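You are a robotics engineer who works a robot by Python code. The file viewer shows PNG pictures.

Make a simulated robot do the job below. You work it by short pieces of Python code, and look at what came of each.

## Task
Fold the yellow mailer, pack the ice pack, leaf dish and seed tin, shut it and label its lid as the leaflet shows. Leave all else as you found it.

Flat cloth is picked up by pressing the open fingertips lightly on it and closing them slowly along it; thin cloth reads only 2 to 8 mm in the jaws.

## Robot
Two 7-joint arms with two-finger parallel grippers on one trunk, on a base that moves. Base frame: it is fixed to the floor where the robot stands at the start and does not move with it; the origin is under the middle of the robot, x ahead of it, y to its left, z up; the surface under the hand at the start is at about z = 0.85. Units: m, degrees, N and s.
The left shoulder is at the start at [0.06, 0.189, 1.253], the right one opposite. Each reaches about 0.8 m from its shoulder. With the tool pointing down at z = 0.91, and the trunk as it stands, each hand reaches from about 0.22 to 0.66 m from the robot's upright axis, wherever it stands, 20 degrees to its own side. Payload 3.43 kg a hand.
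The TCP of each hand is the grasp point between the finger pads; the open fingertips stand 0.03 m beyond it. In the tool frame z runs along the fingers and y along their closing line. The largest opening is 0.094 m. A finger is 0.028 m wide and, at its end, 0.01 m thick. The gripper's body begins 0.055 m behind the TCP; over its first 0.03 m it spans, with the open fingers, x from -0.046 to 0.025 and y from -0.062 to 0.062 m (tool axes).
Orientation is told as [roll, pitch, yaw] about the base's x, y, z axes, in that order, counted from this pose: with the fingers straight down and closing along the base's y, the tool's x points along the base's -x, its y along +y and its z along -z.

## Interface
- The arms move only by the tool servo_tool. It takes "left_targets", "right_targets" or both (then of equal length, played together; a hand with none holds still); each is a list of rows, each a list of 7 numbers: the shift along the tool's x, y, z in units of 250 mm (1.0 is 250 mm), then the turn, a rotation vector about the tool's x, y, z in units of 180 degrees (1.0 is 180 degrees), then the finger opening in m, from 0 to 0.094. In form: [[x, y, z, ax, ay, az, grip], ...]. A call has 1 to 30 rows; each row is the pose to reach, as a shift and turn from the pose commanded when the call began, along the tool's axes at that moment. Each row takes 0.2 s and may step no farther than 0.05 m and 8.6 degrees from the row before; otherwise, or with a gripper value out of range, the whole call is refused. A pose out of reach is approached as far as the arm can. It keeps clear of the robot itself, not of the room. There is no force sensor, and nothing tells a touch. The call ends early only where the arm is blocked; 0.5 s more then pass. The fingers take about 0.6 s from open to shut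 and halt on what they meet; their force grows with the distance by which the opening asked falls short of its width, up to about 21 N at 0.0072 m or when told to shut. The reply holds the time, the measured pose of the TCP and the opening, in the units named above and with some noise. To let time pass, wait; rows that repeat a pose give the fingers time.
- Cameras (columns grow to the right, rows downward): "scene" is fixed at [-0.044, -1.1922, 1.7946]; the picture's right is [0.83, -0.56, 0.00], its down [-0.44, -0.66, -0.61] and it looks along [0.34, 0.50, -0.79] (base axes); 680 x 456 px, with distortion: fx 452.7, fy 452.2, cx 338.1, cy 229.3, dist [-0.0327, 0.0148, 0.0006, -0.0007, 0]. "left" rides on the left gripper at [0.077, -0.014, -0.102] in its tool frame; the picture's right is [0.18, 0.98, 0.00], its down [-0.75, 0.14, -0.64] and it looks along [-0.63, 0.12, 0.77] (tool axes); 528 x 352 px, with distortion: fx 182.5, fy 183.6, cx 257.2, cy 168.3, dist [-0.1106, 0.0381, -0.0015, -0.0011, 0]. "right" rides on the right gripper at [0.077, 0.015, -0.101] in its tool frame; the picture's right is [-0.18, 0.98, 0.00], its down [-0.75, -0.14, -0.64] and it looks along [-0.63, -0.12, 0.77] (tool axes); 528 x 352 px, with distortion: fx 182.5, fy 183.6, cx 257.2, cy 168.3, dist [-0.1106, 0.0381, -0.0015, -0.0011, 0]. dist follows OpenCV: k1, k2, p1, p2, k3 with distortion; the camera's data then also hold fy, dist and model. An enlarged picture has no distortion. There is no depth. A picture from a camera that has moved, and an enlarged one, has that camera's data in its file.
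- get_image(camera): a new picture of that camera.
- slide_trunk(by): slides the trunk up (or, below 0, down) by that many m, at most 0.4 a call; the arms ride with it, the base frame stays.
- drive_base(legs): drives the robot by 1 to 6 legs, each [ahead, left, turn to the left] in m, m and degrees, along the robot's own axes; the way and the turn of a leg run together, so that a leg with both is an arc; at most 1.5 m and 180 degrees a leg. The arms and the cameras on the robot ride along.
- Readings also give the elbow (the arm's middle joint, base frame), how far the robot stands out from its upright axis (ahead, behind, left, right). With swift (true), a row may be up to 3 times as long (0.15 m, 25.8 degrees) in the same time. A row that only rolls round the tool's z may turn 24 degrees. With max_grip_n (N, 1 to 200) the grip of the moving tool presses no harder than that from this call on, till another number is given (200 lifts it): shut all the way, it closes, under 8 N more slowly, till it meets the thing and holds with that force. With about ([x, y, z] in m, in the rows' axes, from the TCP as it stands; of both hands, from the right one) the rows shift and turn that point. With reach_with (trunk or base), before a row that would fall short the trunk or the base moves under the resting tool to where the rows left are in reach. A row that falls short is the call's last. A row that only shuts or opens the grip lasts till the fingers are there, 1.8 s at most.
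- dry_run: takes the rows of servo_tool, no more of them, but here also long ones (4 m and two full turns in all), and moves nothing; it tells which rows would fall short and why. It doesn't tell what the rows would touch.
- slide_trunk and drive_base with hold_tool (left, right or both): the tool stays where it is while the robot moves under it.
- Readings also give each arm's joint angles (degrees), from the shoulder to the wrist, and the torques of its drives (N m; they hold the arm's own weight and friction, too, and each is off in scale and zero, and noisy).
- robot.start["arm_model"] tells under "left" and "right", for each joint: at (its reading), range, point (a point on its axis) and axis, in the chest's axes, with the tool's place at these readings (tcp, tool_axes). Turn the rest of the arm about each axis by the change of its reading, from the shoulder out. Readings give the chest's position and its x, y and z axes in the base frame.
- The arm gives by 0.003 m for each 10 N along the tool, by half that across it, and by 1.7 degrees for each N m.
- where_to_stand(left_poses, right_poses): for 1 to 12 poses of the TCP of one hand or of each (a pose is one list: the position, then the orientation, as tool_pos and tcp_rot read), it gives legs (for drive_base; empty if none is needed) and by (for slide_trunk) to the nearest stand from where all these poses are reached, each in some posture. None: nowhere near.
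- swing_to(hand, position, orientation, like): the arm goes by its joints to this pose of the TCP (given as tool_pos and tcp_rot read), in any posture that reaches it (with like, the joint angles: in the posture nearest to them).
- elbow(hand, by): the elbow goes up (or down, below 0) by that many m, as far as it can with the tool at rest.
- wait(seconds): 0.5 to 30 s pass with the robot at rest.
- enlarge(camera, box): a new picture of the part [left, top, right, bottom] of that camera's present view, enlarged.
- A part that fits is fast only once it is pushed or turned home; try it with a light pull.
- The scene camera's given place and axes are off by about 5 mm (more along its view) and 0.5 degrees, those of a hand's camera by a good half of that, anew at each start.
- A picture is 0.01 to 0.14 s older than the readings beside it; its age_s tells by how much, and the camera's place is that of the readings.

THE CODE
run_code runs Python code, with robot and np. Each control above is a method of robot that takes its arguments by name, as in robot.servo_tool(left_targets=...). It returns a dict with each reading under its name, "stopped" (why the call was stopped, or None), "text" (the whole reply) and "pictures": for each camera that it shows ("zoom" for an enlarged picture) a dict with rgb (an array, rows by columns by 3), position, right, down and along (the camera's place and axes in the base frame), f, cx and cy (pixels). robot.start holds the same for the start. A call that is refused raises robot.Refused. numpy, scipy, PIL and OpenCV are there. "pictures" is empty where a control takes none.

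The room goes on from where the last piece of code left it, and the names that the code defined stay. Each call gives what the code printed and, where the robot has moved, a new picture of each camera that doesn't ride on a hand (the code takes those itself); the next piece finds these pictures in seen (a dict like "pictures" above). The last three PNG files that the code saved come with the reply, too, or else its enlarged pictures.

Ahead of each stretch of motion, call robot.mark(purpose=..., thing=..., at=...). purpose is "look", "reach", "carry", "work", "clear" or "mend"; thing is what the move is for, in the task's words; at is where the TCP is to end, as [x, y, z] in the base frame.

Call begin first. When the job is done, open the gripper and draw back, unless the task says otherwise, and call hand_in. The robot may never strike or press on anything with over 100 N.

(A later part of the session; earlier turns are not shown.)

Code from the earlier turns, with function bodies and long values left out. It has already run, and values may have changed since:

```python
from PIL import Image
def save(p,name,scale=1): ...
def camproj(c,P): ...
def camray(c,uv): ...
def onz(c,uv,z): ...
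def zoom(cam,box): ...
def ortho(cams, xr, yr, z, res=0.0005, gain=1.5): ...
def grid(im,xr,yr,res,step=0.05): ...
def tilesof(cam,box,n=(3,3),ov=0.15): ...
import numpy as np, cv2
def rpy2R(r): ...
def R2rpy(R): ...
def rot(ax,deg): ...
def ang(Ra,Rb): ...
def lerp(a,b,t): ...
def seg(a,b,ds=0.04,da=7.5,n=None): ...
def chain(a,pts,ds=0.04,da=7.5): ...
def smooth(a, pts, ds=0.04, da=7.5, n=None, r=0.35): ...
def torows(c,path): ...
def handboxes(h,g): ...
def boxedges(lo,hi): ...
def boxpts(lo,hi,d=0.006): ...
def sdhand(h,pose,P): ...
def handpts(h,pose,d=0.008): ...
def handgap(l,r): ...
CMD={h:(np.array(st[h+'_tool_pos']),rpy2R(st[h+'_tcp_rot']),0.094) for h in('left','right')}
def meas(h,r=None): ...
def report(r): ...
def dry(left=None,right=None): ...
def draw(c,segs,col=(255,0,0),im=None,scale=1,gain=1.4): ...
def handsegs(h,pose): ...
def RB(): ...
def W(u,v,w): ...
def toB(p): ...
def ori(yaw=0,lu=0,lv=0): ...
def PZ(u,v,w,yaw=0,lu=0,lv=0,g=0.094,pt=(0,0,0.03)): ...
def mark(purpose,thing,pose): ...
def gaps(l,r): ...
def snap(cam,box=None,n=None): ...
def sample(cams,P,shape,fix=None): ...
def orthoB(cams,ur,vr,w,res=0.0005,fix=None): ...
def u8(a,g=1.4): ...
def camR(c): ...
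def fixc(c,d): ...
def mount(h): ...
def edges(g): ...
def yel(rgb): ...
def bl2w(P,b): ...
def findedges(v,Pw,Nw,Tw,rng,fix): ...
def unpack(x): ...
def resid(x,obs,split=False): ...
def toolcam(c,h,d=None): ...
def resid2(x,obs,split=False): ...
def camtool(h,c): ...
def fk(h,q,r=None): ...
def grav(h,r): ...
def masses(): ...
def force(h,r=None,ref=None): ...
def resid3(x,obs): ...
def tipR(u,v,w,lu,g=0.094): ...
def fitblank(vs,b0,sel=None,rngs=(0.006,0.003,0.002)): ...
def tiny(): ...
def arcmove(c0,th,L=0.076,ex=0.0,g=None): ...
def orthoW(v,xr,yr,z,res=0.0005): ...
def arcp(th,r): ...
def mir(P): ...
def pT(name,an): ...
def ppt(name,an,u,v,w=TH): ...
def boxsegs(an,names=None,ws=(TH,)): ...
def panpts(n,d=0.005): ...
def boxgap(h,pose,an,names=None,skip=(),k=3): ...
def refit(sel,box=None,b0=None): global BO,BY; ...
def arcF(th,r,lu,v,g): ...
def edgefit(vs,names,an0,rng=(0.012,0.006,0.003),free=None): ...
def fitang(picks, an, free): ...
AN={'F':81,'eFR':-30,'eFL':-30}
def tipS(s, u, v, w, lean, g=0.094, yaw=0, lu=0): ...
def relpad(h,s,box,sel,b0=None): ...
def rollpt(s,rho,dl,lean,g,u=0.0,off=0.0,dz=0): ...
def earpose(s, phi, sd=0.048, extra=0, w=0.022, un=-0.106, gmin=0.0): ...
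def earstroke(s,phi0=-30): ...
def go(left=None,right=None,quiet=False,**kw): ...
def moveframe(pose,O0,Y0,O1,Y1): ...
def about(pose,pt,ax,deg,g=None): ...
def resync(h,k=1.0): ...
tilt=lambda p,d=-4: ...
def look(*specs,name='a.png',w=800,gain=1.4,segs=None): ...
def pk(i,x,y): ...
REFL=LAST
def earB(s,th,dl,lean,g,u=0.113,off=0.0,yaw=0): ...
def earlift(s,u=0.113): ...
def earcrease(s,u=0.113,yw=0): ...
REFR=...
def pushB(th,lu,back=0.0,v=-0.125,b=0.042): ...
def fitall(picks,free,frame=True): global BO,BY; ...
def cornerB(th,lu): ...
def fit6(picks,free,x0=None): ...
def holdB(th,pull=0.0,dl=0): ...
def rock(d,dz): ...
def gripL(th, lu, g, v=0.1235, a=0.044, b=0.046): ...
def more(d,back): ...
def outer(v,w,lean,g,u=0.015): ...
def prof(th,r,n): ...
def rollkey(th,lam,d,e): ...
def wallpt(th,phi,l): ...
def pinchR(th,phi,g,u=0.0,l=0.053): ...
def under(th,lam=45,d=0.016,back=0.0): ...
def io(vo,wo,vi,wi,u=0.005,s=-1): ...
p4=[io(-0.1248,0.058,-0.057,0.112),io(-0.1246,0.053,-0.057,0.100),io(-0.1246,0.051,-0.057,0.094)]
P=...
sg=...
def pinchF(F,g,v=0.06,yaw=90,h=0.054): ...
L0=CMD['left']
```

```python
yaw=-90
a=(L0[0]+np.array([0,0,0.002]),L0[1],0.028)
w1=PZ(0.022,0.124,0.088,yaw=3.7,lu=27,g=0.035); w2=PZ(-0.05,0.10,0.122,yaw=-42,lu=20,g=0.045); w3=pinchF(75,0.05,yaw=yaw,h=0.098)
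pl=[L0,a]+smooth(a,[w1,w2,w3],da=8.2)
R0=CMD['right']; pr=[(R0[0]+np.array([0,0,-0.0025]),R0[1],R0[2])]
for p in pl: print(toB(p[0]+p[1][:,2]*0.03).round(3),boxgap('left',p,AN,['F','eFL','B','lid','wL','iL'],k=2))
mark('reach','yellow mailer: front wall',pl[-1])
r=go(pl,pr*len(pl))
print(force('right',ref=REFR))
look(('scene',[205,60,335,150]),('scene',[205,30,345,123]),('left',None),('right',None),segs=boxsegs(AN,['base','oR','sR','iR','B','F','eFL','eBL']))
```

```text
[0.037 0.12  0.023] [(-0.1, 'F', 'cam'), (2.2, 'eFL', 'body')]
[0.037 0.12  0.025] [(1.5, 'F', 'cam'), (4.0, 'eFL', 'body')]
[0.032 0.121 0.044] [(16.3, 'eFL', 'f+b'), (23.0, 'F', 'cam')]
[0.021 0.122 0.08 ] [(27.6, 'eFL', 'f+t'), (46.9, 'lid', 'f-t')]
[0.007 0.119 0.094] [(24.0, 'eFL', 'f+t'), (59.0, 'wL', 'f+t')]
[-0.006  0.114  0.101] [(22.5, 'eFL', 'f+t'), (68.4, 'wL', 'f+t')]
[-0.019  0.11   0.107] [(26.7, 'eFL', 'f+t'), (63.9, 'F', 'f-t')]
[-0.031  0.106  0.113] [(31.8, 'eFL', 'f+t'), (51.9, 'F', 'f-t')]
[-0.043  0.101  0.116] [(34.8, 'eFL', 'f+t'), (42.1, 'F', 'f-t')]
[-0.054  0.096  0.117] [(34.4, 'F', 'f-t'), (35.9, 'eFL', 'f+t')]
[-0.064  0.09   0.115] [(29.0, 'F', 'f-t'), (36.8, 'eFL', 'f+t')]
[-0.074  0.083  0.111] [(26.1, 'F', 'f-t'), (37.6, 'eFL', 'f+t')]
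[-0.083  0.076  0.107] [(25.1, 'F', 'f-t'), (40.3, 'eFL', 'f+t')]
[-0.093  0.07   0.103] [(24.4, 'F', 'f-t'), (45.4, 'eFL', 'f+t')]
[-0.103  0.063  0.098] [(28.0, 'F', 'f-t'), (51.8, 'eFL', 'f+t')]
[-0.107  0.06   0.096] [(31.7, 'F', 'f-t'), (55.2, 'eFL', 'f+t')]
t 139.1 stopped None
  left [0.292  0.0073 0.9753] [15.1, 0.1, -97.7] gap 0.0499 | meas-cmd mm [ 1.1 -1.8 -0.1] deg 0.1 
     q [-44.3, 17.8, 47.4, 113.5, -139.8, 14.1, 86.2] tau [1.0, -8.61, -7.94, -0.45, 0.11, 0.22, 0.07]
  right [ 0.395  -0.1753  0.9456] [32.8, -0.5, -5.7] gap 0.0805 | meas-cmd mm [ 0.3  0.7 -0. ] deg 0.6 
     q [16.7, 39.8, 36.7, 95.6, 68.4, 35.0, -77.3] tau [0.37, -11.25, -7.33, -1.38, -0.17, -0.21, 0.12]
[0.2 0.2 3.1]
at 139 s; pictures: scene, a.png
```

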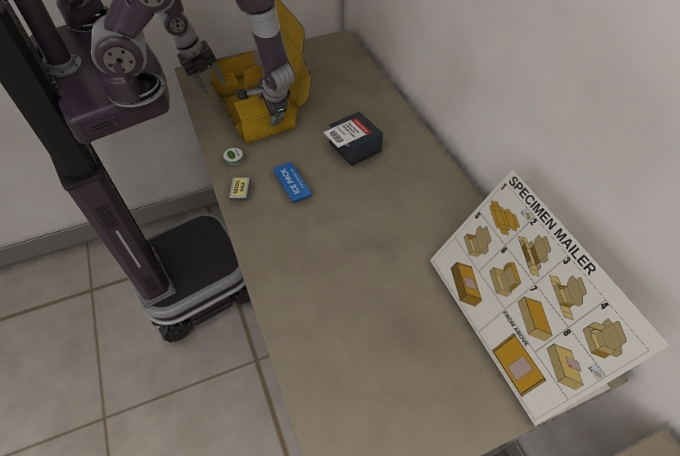

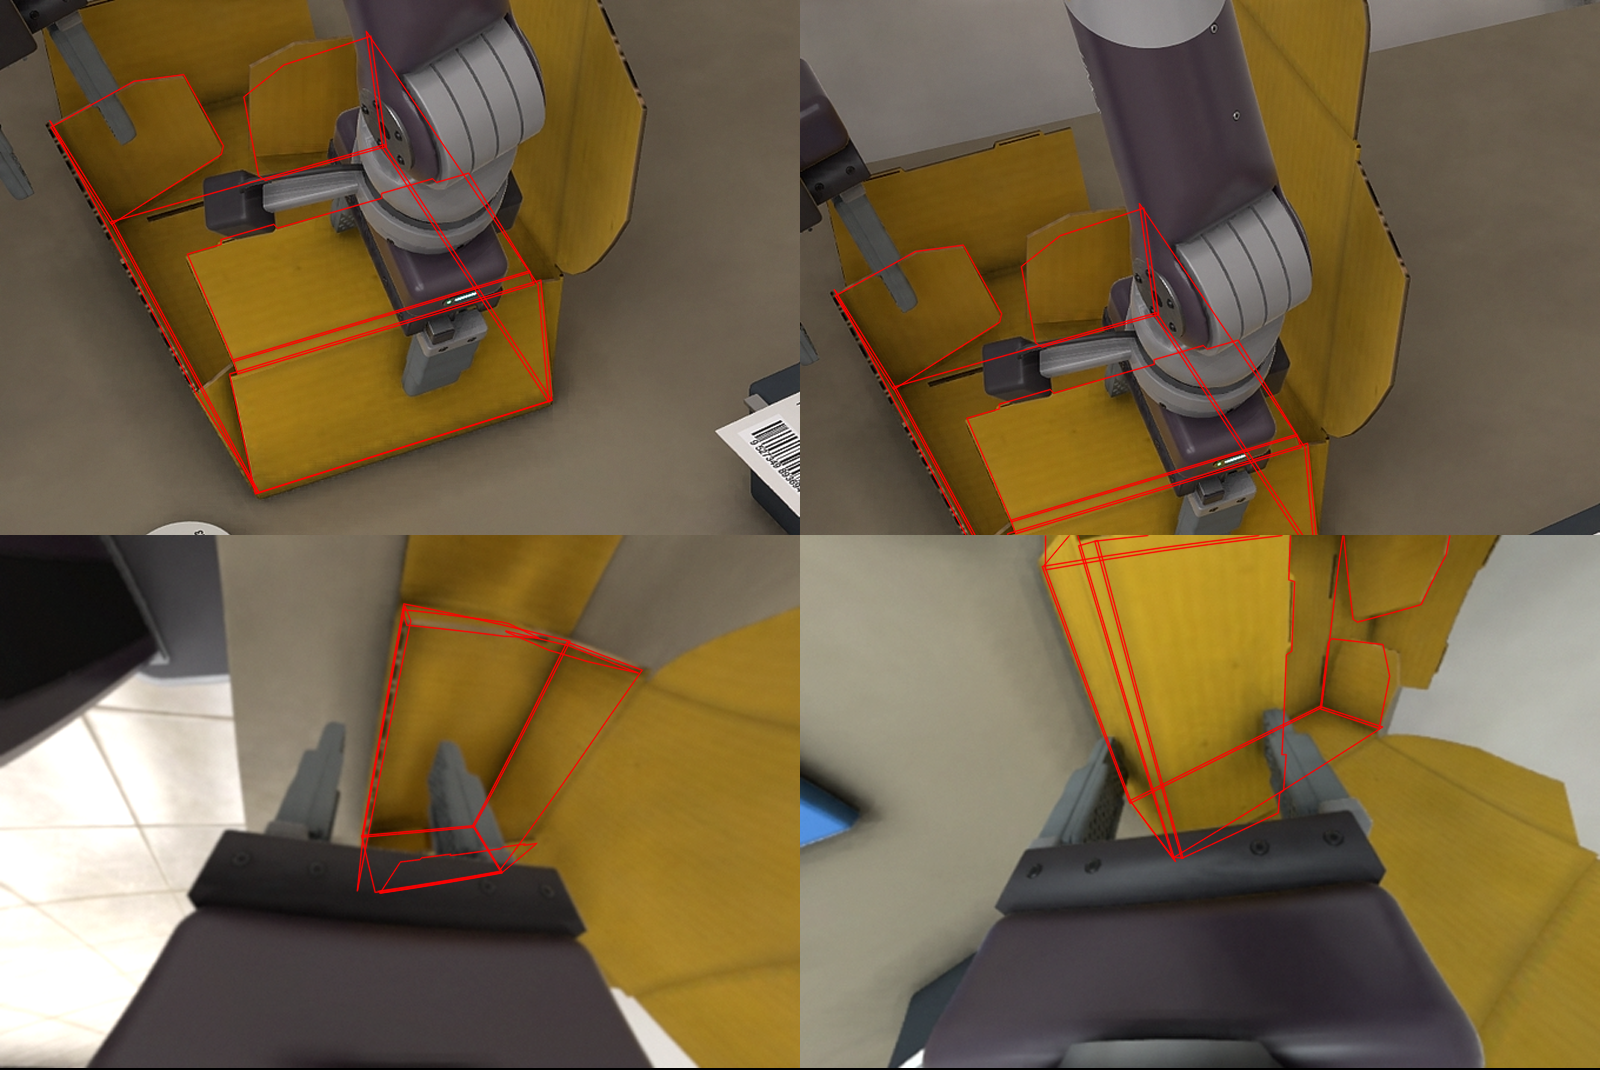

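```python
pl=[pinchF(75,0.042,yaw=-90,h=0.075),pinchF(75,0.02,yaw=-90,h=0.055),pinchF(75,0.0,yaw=-90,h=0.055),pinchF(82,0,yaw=-90,h=0.055),pinchF(88,0,yaw=-90,h=0.0545),pinchF(90.5,0,yaw=-90,h=0.054)]
mark('work','yellow mailer: front wall',pl[-1])
r=go(left=pl)
print(force('right',ref=REFR),force('left',ref=REFL))
AN.update(F=90,B=83,eFR=95)
sg=[]
for a in (90,100,110):
    A=dict(AN); A['eFR']=a; sg+=[(W(*ppt('eFR',A,-0.156,-0.1225,0.0015)),W(*ppt('eFR',A,-0.1527,-0.174,0.0015)))]
look(('scene',[205,60,335,150]),('scene',[228,110,258,130]),('left',None),('right',None),segs=sg+boxsegs(AN,['base','oR','sR','iR','B','F','eFL','eBL']))
```

```text
t 141.5 stopped None
  left [0.3223 0.0042 0.9369] [-0.4, -0.4, -97.8] gap 0.0024 | meas-cmd mm [-2.1 -0.3  1.1] deg 0.4 
     q [-34.6, 59.3, -8.6, 128.7, -136.2, -0.8, 73.0] tau [1.38, -9.17, -5.18, 0.89, -0.04, -0.03, 0.13]
  right [ 0.3941 -0.1771  0.9454] [32.6, -0.4, -5.6] gap 0.0799 | meas-cmd mm [-0.6 -1.1 -0.2] deg 0.4 
     q [16.6, 39.7, 36.8, 95.7, 68.5, 34.6, -77.4] tau [-0.1, -11.39, -7.91, -1.92, 0.01, 0.4, 0.18]
[-1.1 -2.2  2.1] [ 0.4 -2.5  8.3]
at 142 s; pictures: scene, a.png
```

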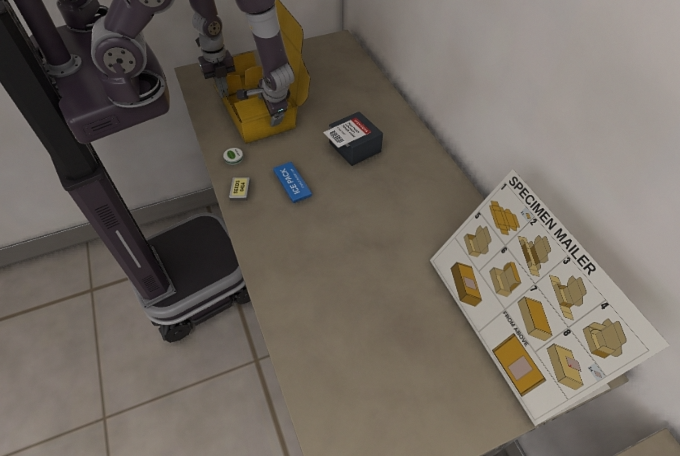

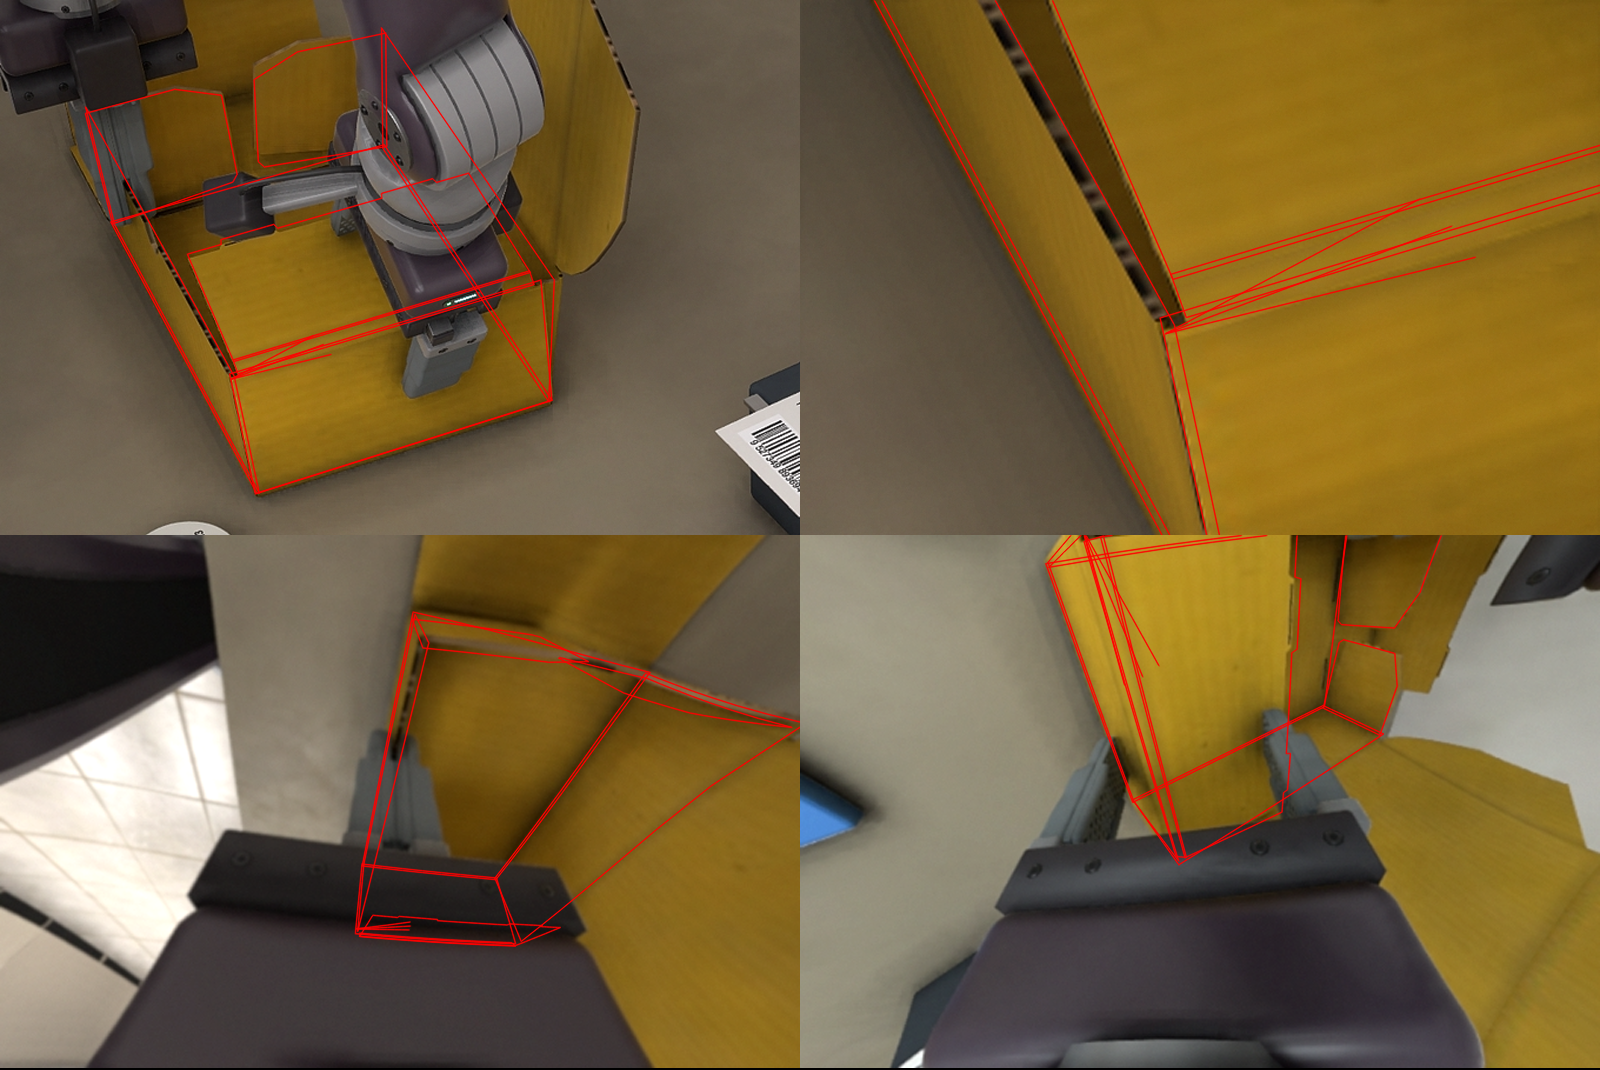

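```python
AN['B']=82
sg=[]
for a in (90,100,110):
    A=dict(AN); A['eBR']=a; sg+=[(W(*ppt('eBR',A,0.156,-0.1225,0.0015)),W(*ppt('eBR',A,0.1527,-0.174,0.0015)))]
look(('scene',[282,95,306,113]),('scene',[282,95,306,113]),segs=[])
im=np.array(Image.open('a.png'))
look(('scene',[282,95,306,113]),segs=sg+boxsegs(AN,['B','oR']))
im[:,800:]=np.array(Image.open('a.png')); Image.fromarray(im).save('a.png')
```

```text
at 142 s; pictures: a.png
```

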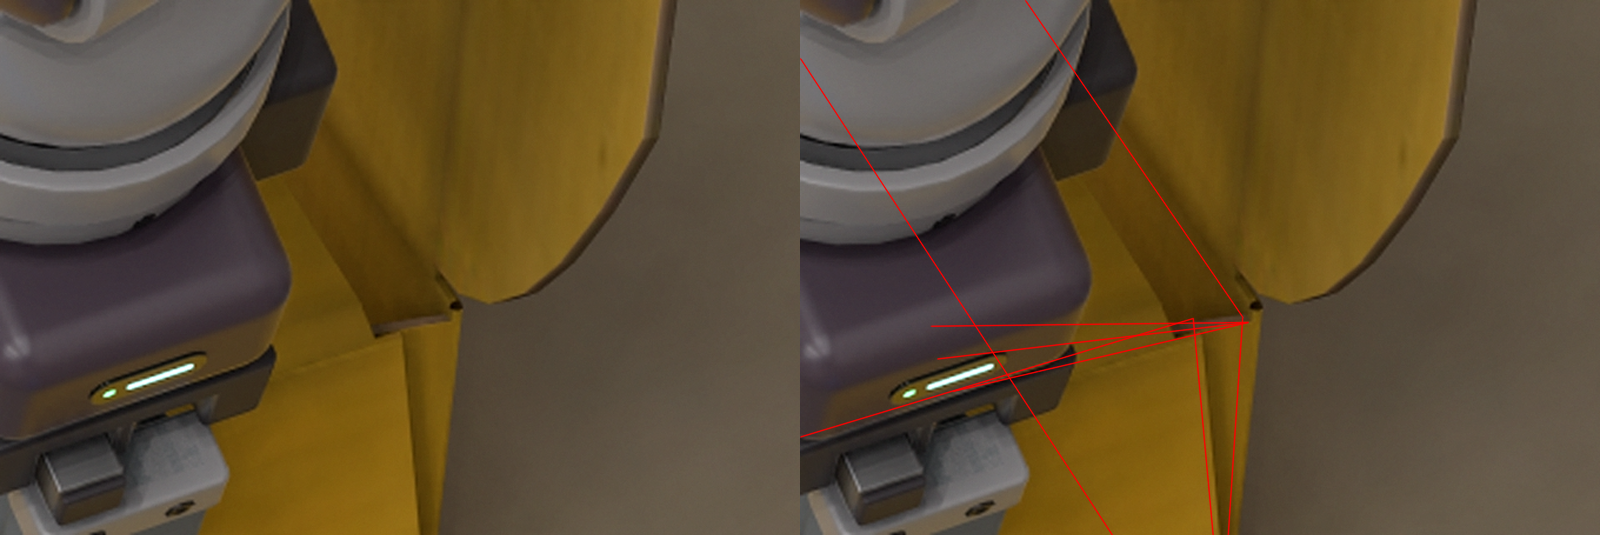

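```python
m=CMD['right']; print(toB(m[0]+m[1]@[0,-m[2]/2,0.03]).round(4),toB(m[0]+m[1]@[0,m[2]/2,0.03]).round(4))
p5=[io(-0.1243,0.046,-0.058,0.080,u=0.008),io(-0.1240,0.041,-0.062,0.065,u=0.006),io(-0.1242,0.036,-0.068,0.051,u=0.005)]
mark('work','yellow mailer: right inner wall',p5[-1])
r=go(right=p5)
print(force('right',ref=REFR),force('left',ref=REFL))
AN.update(sR=80,iR=40,oR=91)
look(('scene',[205,60,335,150]),('scene',[276,90,312,114]),('left',None),('right',None),segs=boxsegs(AN,['base','oR','sR','iR','B','F']))
```

```text
[ 0.0133 -0.1271  0.0485] [ 0.0108 -0.0596  0.0915]
t 142.6 stopped None
  left [0.3216 0.007  0.9357] [-0.5, -0.5, -97.6] gap 0.0024 | meas-cmd mm [-2.8  2.5 -0.1] deg 0.5 
     q [-34.6, 59.3, -8.6, 128.9, -136.2, -0.8, 73.1] tau [0.18, -9.08, -5.83, 0.07, -0.1, 0.2, 0.08]
  right [ 0.3883 -0.1688  0.923 ] [15.1, -0.1, -7.7] gap 0.0585 | meas-cmd mm [0.4 0.6 0.2] deg 0.2 
     q [5.8, 38.0, 37.4, 99.0, 72.7, 15.7, -70.2] tau [0.4, -10.39, -6.31, -1.5, -0.11, -0.06, 0.04]
[-0.9 -1.1  7.3] [-0.5  0.6 10.7]
at 144 s; pictures: scene, a.png
```

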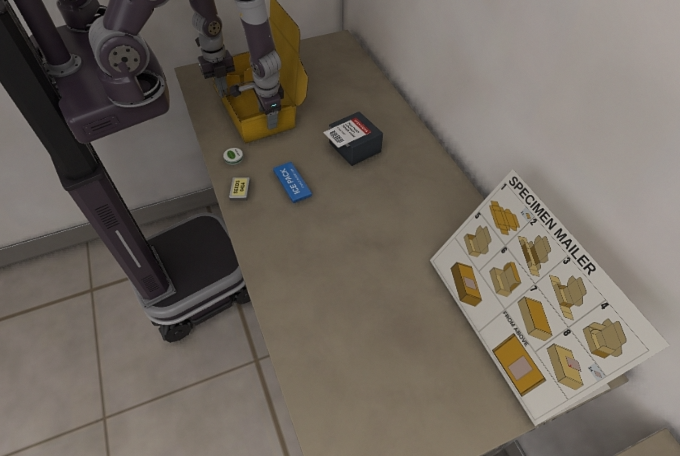

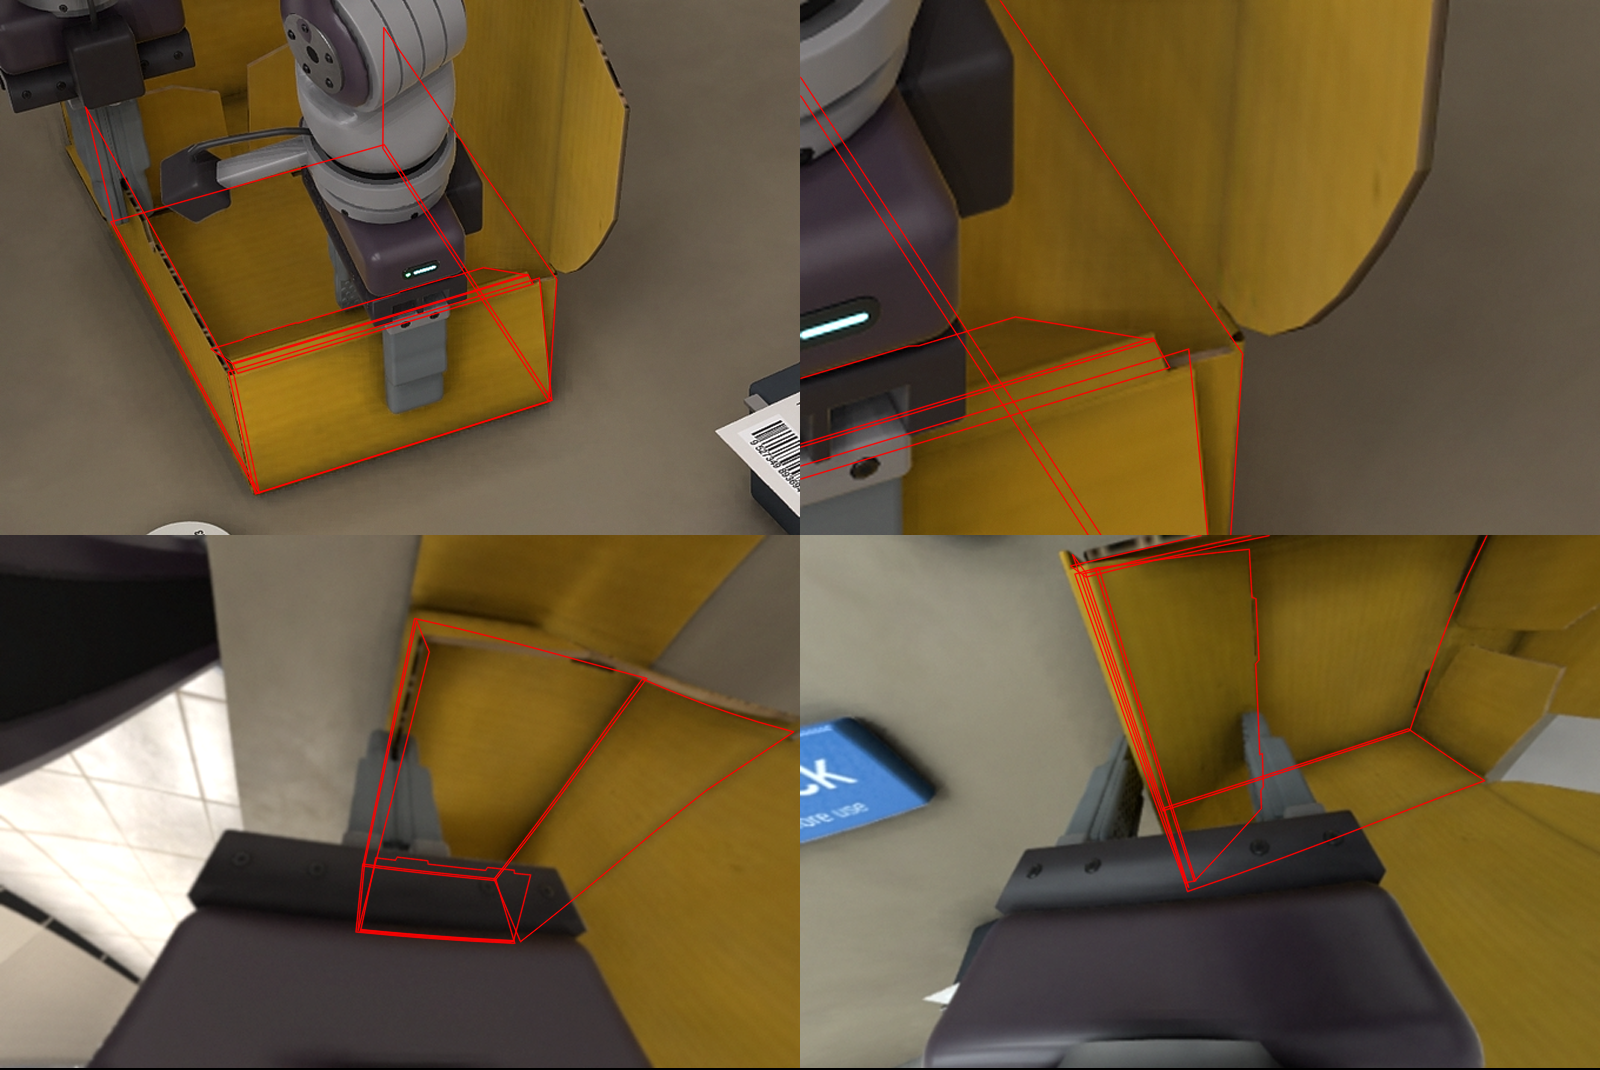

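```python
p6=[io(-0.1250,0.031,-0.078,0.038),io(-0.1256,0.026,-0.091,0.028),io(-0.1262,0.023,-0.104,0.023),PZ(0.005,-0.1212,0.022,g=0.012)]
mark('work','yellow mailer: right inner wall',p6[-1])
r=go(right=p6)
print(force('right',ref=REFR),force('left',ref=REFL))
AN.update(sR=90,iR=88,oR=90)
look(('scene',[205,60,335,150]),('scene',[276,90,312,114]),('right',[150,0,400,200]),('right',None),segs=[])
```

```text
t 145.4 stopped None
  left [0.3221 0.0057 0.9355] [-0.3, -0.8, -97.9] gap 0.0024 | meas-cmd mm [-2.3  1.2 -0.3] deg 0.8 
     q [-34.6, 59.4, -8.5, 128.4, -136.2, -1.1, 72.9] tau [1.62, -9.81, -5.44, 0.33, 0.09, 0.49, 0.11]
  right [ 0.3852 -0.1829  0.9077] [1.5, -0.1, -7.6] gap 0.0205 | meas-cmd mm [-0.4  3.7  5.4] deg 1.5 
     q [0.0, 51.9, 15.9, 111.2, 66.5, 1.7, -58.9] tau [2.67, -7.16, -3.82, -0.88, -0.14, -3.47, 0.03]
[-3.6 11.5 21.2] [-1.3 -3.2  8.4]
at 148 s; pictures: scene, a.png
```

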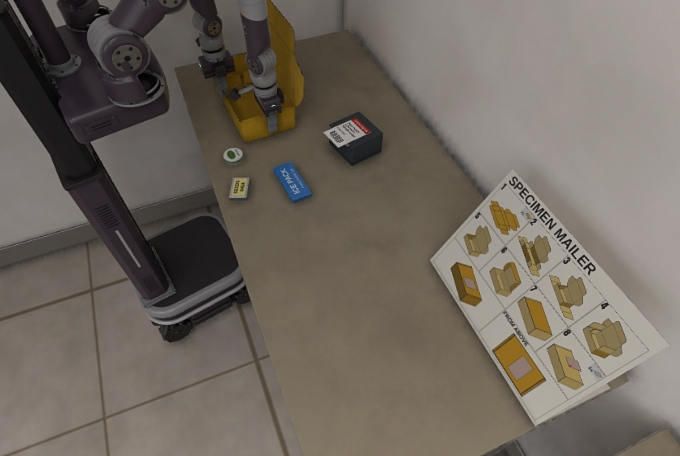

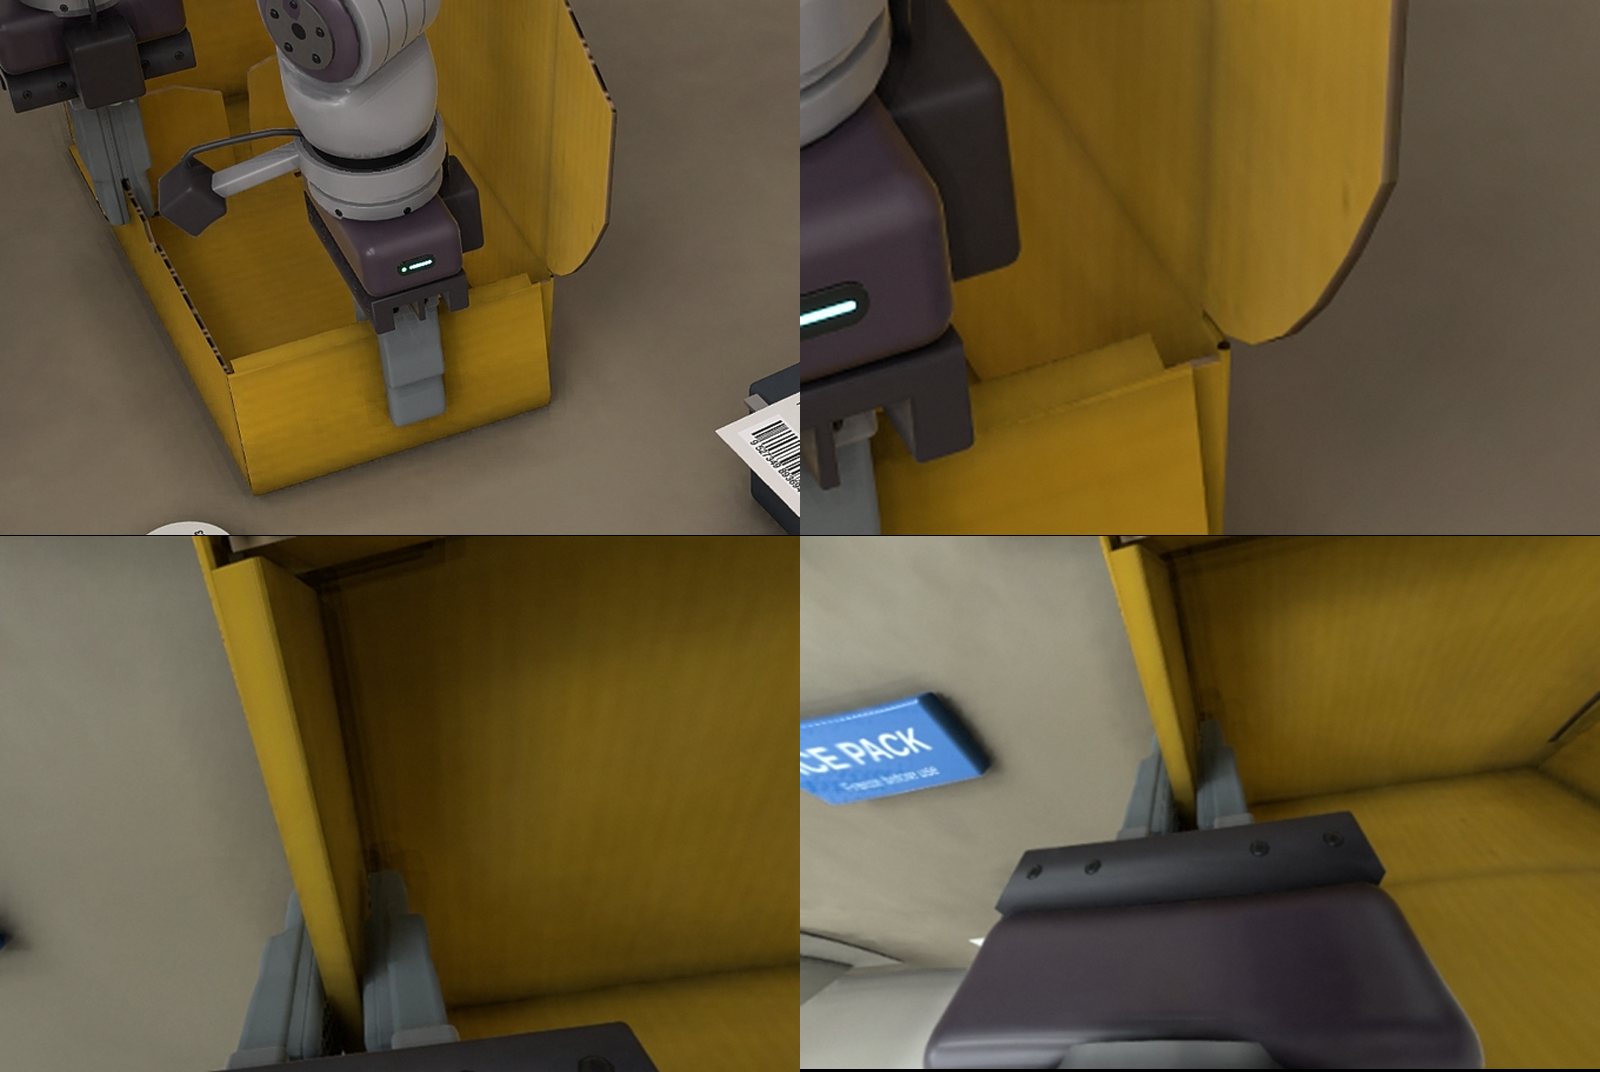

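```python
p7=[PZ(0.005,-0.1212,0.0265,g=0.0),PZ(0.005,-0.1212,0.029,g=0.0)]
r=go(right=p7)
print(force('right',ref=REFR),force('left',ref=REFL))
look(('scene',[205,60,335,150]),('scene',[276,90,312,114]),('right',[190,0,330,160]),('right',None),segs=[])
```

```text
t 149.0 stopped None
  left [0.3249 0.0035 0.9376] [-0.6, -0.9, -97.9] gap 0.0029 | meas-cmd mm [ 0.5 -1.   1.8] deg 0.9 
     q [-34.2, 59.0, -8.2, 128.1, -136.0, -1.7, 72.3] tau [0.09, -11.55, -7.4, -1.73, 0.18, 0.41, 0.2]
  right [ 0.3875 -0.1868  0.9079] [-0.5, -0.6, -7.8] gap 0.013 | meas-cmd mm [ 1.9 -0.2 -1.4] deg 0.8 
     q [-0.7, 52.6, 14.3, 112.6, 66.8, -0.7, -58.3] tau [-0.98, -12.92, -7.09, -0.08, -0.19, 0.98, -0.01]
[ 2.4 -4.  -2.5] [-2.7  2.9  7.3]
at 149 s; pictures: scene, a.png
```

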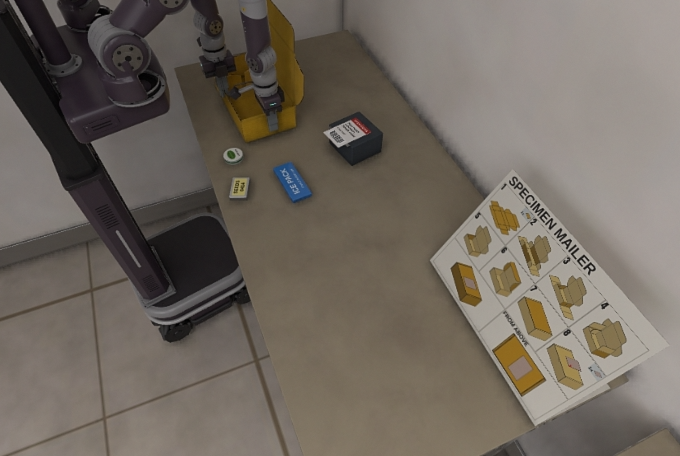

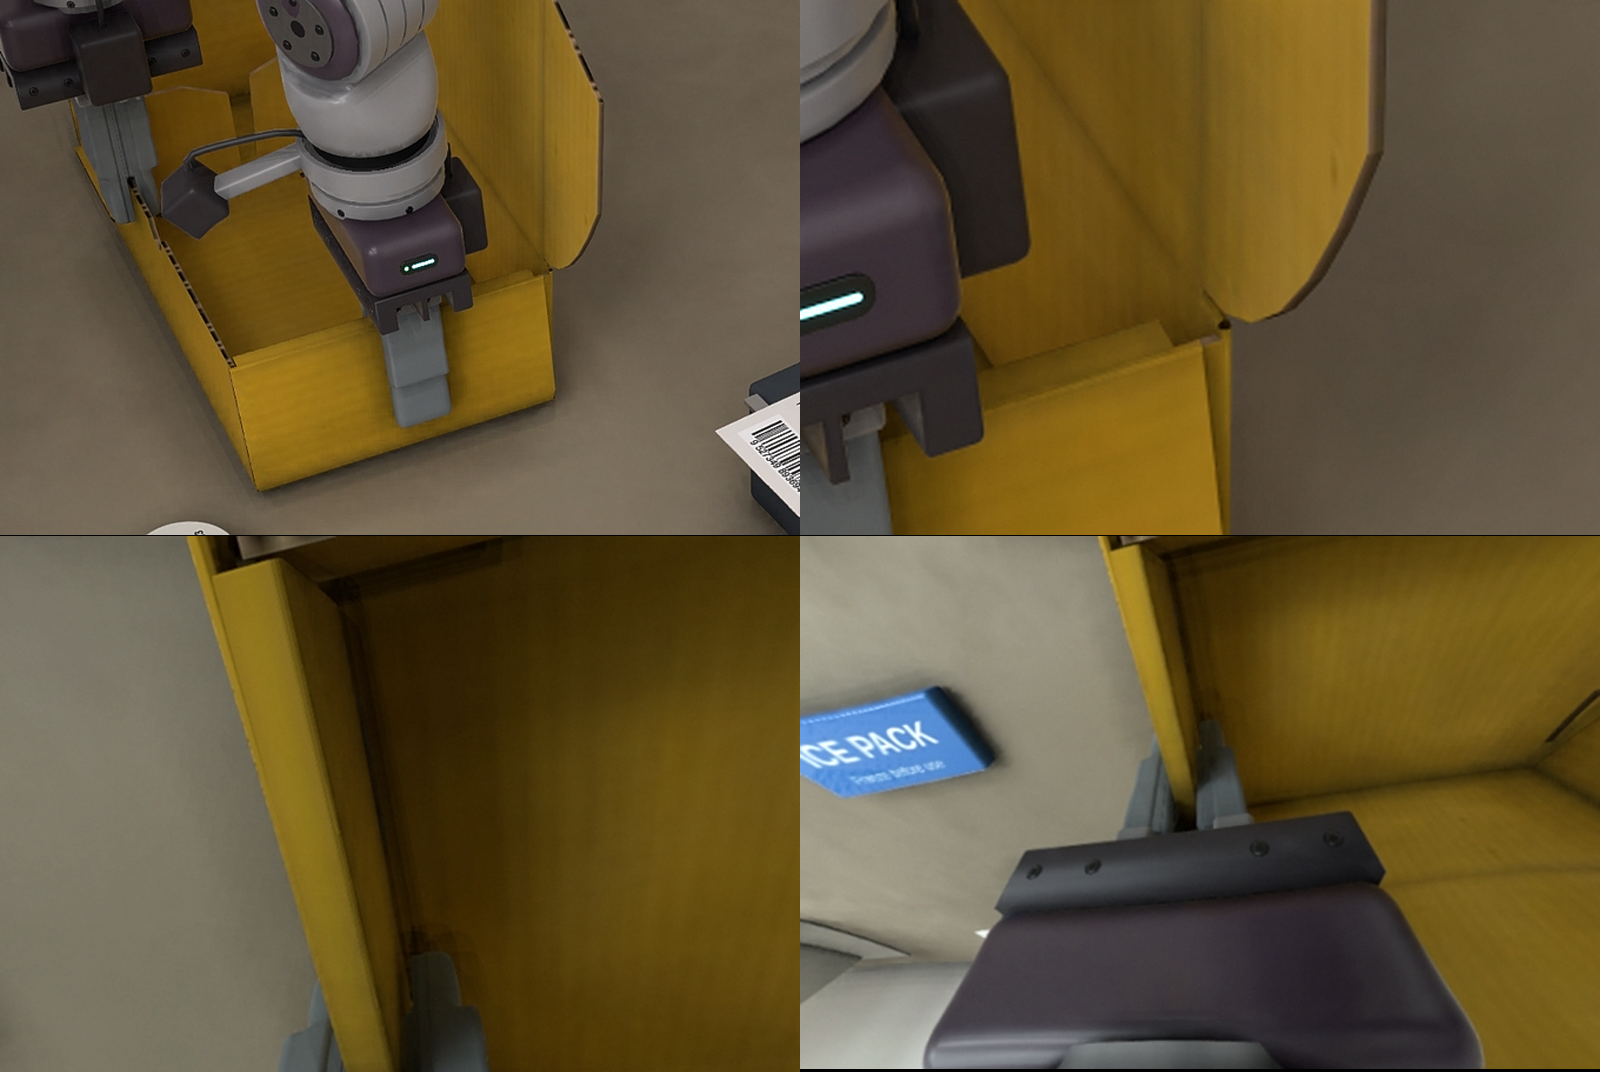

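```python
p8=[PZ(0.005,-0.1212,0.024,g=0.0),PZ(0.005,-0.1212,0.019,g=0.0)]
mark('work','yellow mailer: right tabs',p8[-1])
r=go(right=p8)
print(force('right',ref=REFR),force('left',ref=REFL)); print(r['text'][-600:])
look(('scene',[205,60,335,150]),('scene',[276,90,312,114]),('right',[190,0,330,160]),('right',None),segs=[])
```

```text
t 149.8 stopped None
  left [0.3222 0.0058 0.9343] [-0.1, -0.3, -97.9] gap 0.0026 | meas-cmd mm [-2.2  1.3 -1.5] deg 0.5 
     q [-34.8, 59.5, -8.6, 128.7, -136.2, -0.4, 73.2] tau [1.66, -9.1, -4.23, 1.66, 0.09, -0.45, 0.08]
  right [ 0.3856 -0.1863  0.9022] [0.1, -0.4, -7.8] gap 0.013 | meas-cmd mm [0.  0.3 2.9] deg 0.4 
     q [-0.5, 52.2, 17.0, 110.3, 66.5, 0.1, -58.2] tau [-0.65, -6.22, -1.26, 1.4, -0.13, 0.3, -0.01]
[ 3.4 -0.9 19.3] [ 2.  -3.4  7.4]
7, 1.4132]
right_tool_pos: [0.3856, -0.1863, 0.9022]
right_tcp_rot: [0.1, -0.4, -7.8]
right_finger_gap: 0.013
right_joint angles: [-0.5, 52.2, 17.0, 110.3, 66.5, 0.1, -58.2]
right_joint torques: [-0.65, -6.22, -1.26, 1.4, -0.13, 0.3, -0.01]
right_elbow: [0.3487, -0.184, 1.3769]
right joints allow a turn about the tool's z of: [320.0, -340.0]
trunk travel left (down, up): [-0.829, 0.161]
robot x, y, heading: [-0.0022, -0.0012, 0.1]
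stands out: [0.434, 0.23, 0.279, 0.256]
chest position: [0.0016, 0.0004, 1.2575]
chest axes: [[1.0, -0.0001, -0.0011], [0.0001, 1.0, 0.0009], [0.0011, -0.0009, 1.0]]
at 150 s; pictures: scene, a.png
```

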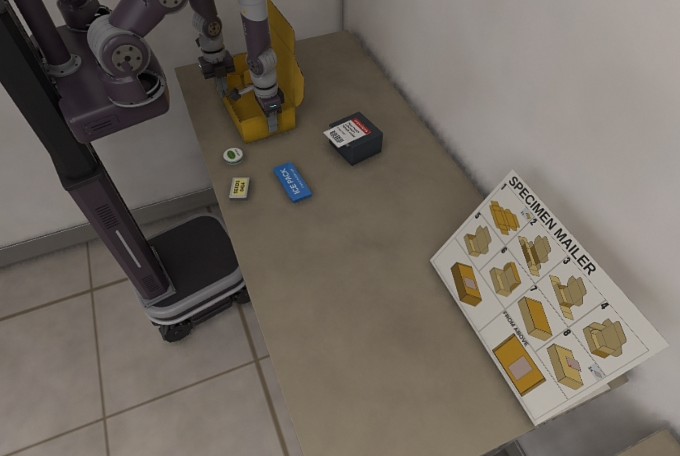

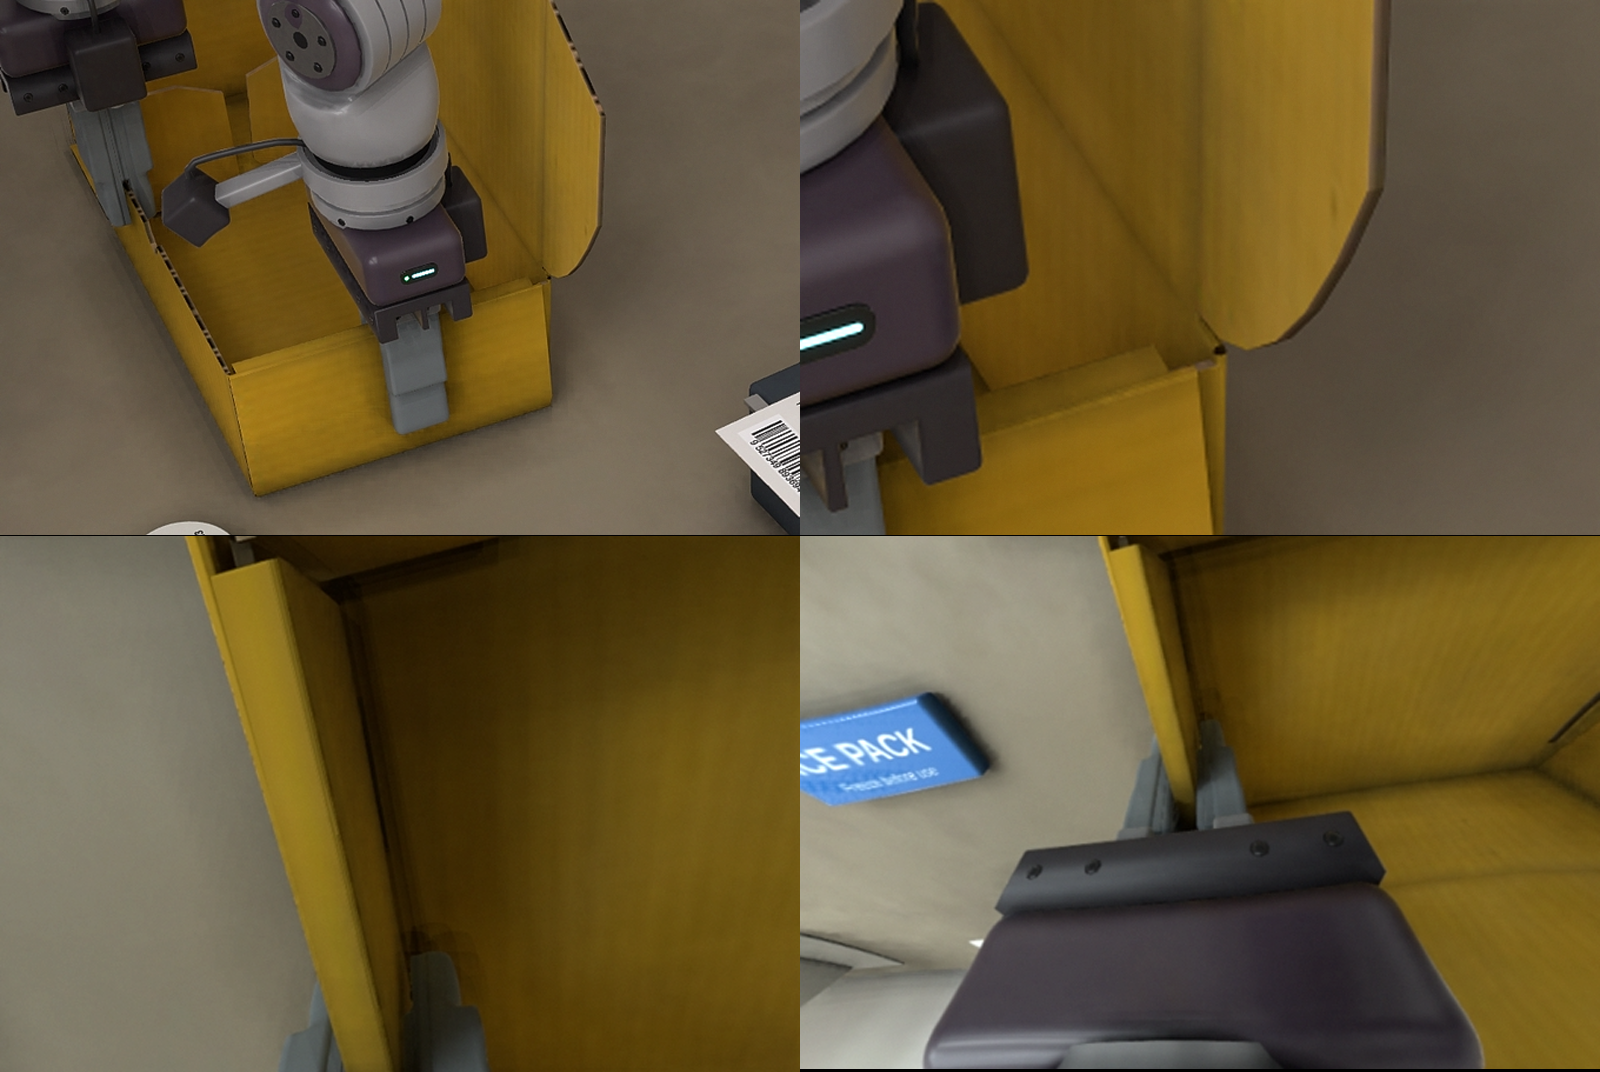

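```python
AN.update(B=86,F=90,sR=88,iR=92,oR=90)
look(('scene',[205,45,335,150]),('scene',[205,45,275,101]),('left',None),('right',[300,0,528,170]),segs=boxsegs(AN,['base','oR','B','F','eFL','eBL','oL','iL']))
```

```text
at 150 s; pictures: a.png
```

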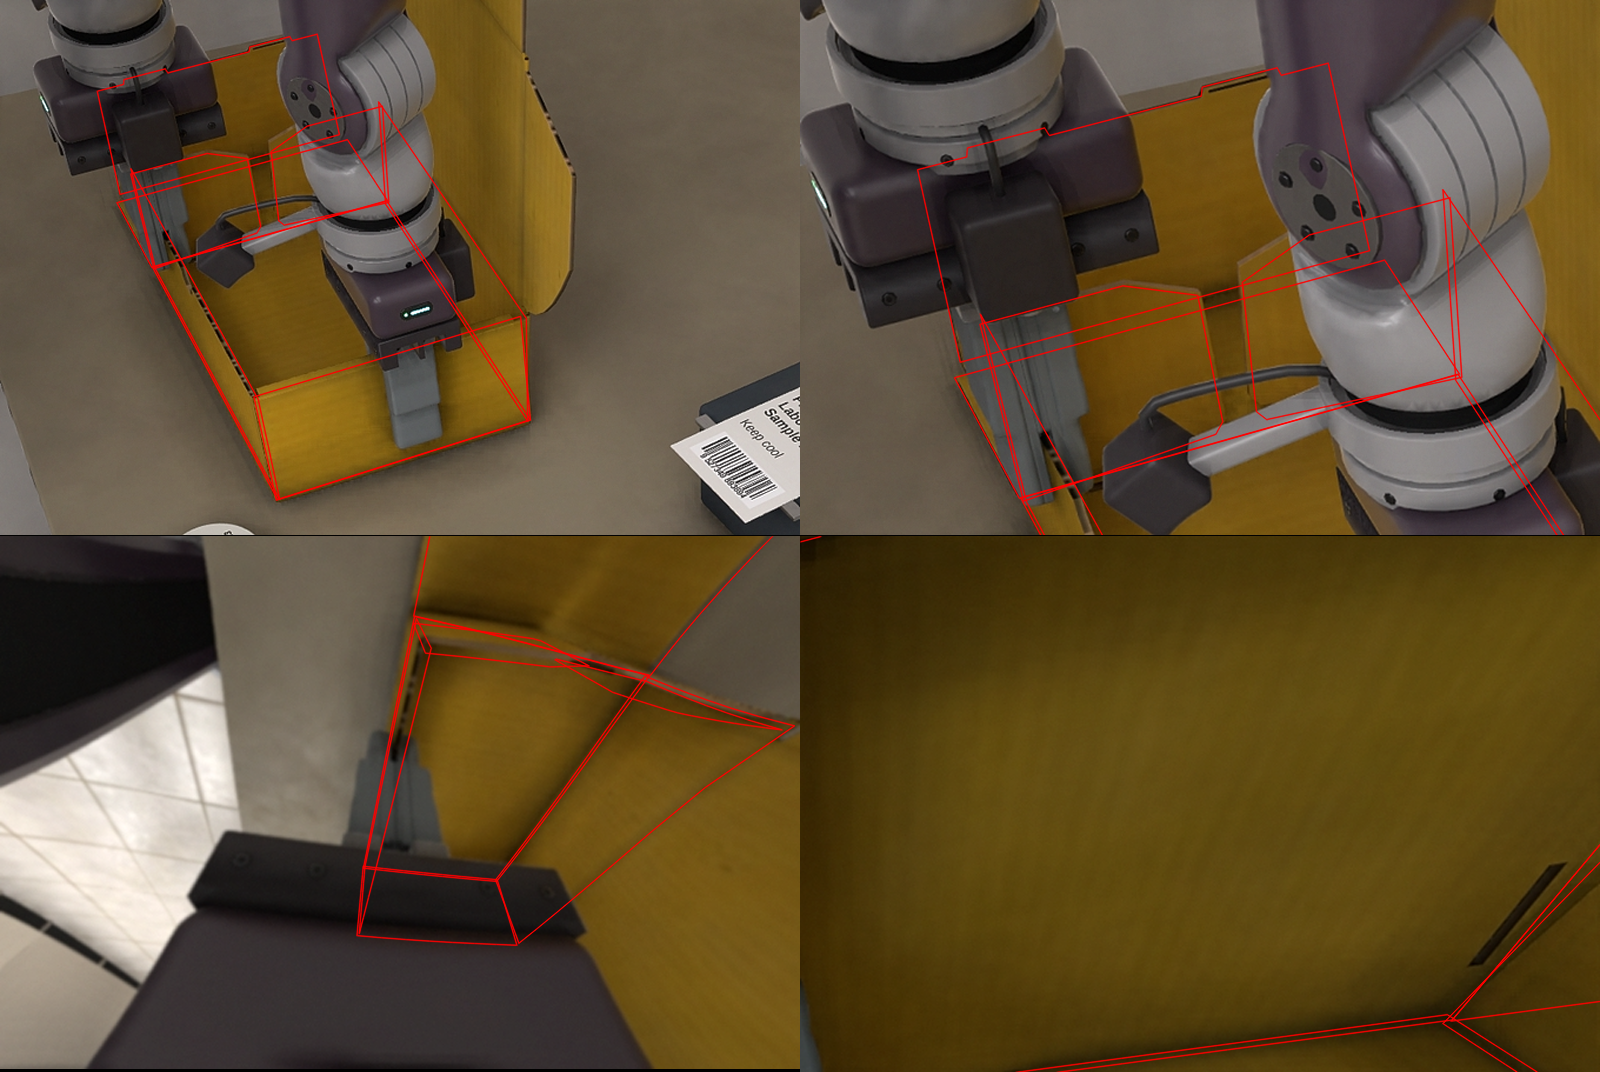

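```python
AN['eBL']=86
def wallpt2(th,phi,l):
    h=prof(th,0.082,0.0055); f=np.radians(phi); return h+l*np.array([np.sin(f),np.cos(f)])
def pinchL(th,phi,g,u=0.0,l=0.053): v,w=wallpt2(th,phi,l); return PZ(u,-v,w,lv=phi,g=g)
L0=CMD['left']; a=(L0[0]+np.array([-0.001,0,0.001]),L0[1],0.025)
pl=[a]+smooth(a,[PZ(-0.082,0.065,0.098,yaw=-82,g=0.04),PZ(-0.04,0.14,0.112,yaw=-42,g=0.042),PZ(0,0.205,0.106,yaw=-4,lv=4,g=0.042),pinchL(0,6,0.036)],da=8.2)
for p in pl: print(toB(p[0]+p[1][:,2]*0.03).round(3),boxgap('left',p,AN,['F','eFL','eBL','B','lid','wL','iL'],k=2))
K=[(4,13),(12,20),(23,27),(35,32),(47,35),(55,36)]
pc=[pinchL(0,6,0)]+[pinchL(th,ph,0) for th,ph in K]
print(dry(pl+pc),gaps(pl+pc,[CMD['right']]))
```

```text
[-0.083  0.06   0.056] [(10.5, 'F', 'f+t'), (48.1, 'eFL', 'f+t')]
[-0.082  0.062  0.076] [(13.2, 'F', 'f+t'), (45.0, 'eFL', 'f+t')]
[-0.078  0.072  0.096] [(21.6, 'F', 'f-t'), (39.1, 'eFL', 'f+t')]
[-0.07   0.086  0.102] [(24.4, 'F', 'f-t'), (32.1, 'eFL', 'f+t')]
[-0.062  0.101  0.105] [(27.2, 'F', 'f-t'), (31.2, 'eFL', 'f+t')]
[-0.054  0.116  0.107] [(30.0, 'F', 'f-t'), (32.6, 'eFL', 'f-t')]
[-0.045  0.13   0.11 ] [(32.1, 'F', 'f-t'), (34.2, 'eFL', 'f-t')]
[-0.037  0.144  0.11 ] [(35.7, 'F', 'f-t'), (35.8, 'eFL', 'f-t')]
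[-0.029  0.158  0.11 ] [(35.2, 'iL', 'f+t'), (36.7, 'eFL', 'f-t')]
[-0.02   0.172  0.109] [(29.6, 'iL', 'f+t'), (37.9, 'eFL', 'f-t')]
[-0.012  0.185  0.108] [(28.0, 'iL', 'f+t'), (44.2, 'eFL', 'f-t')]
[-0.004  0.198  0.103] [(25.4, 'iL', 'f+t'), (50.6, 'eFL', 'f-t')]
[0.    0.203 0.079] [(6.3, 'iL', 'f+t'), (45.2, 'eBL', 'f-t')]
[-0.     0.201  0.06 ] [(1.9, 'iL', 'f+t'), (39.0, 'eFL', 'f-b')]
left hand would fall short: row 2, 3, 4, 5, 6, 7, 8, 9, 10, 11, 12, 13, 14, 15, 16, 17, 18, 19, 20, 21 (row 2: joint 5 at its end (1 is at the shoulder); short by 0.018 m and 3.0 degrees; another posture of the arm reaches the last pose; with reach_with the robot looks for a place from which the rows are in reach) (np.float64(0.0267), 'j6', 20)
at 150 s; pictures: scene
```

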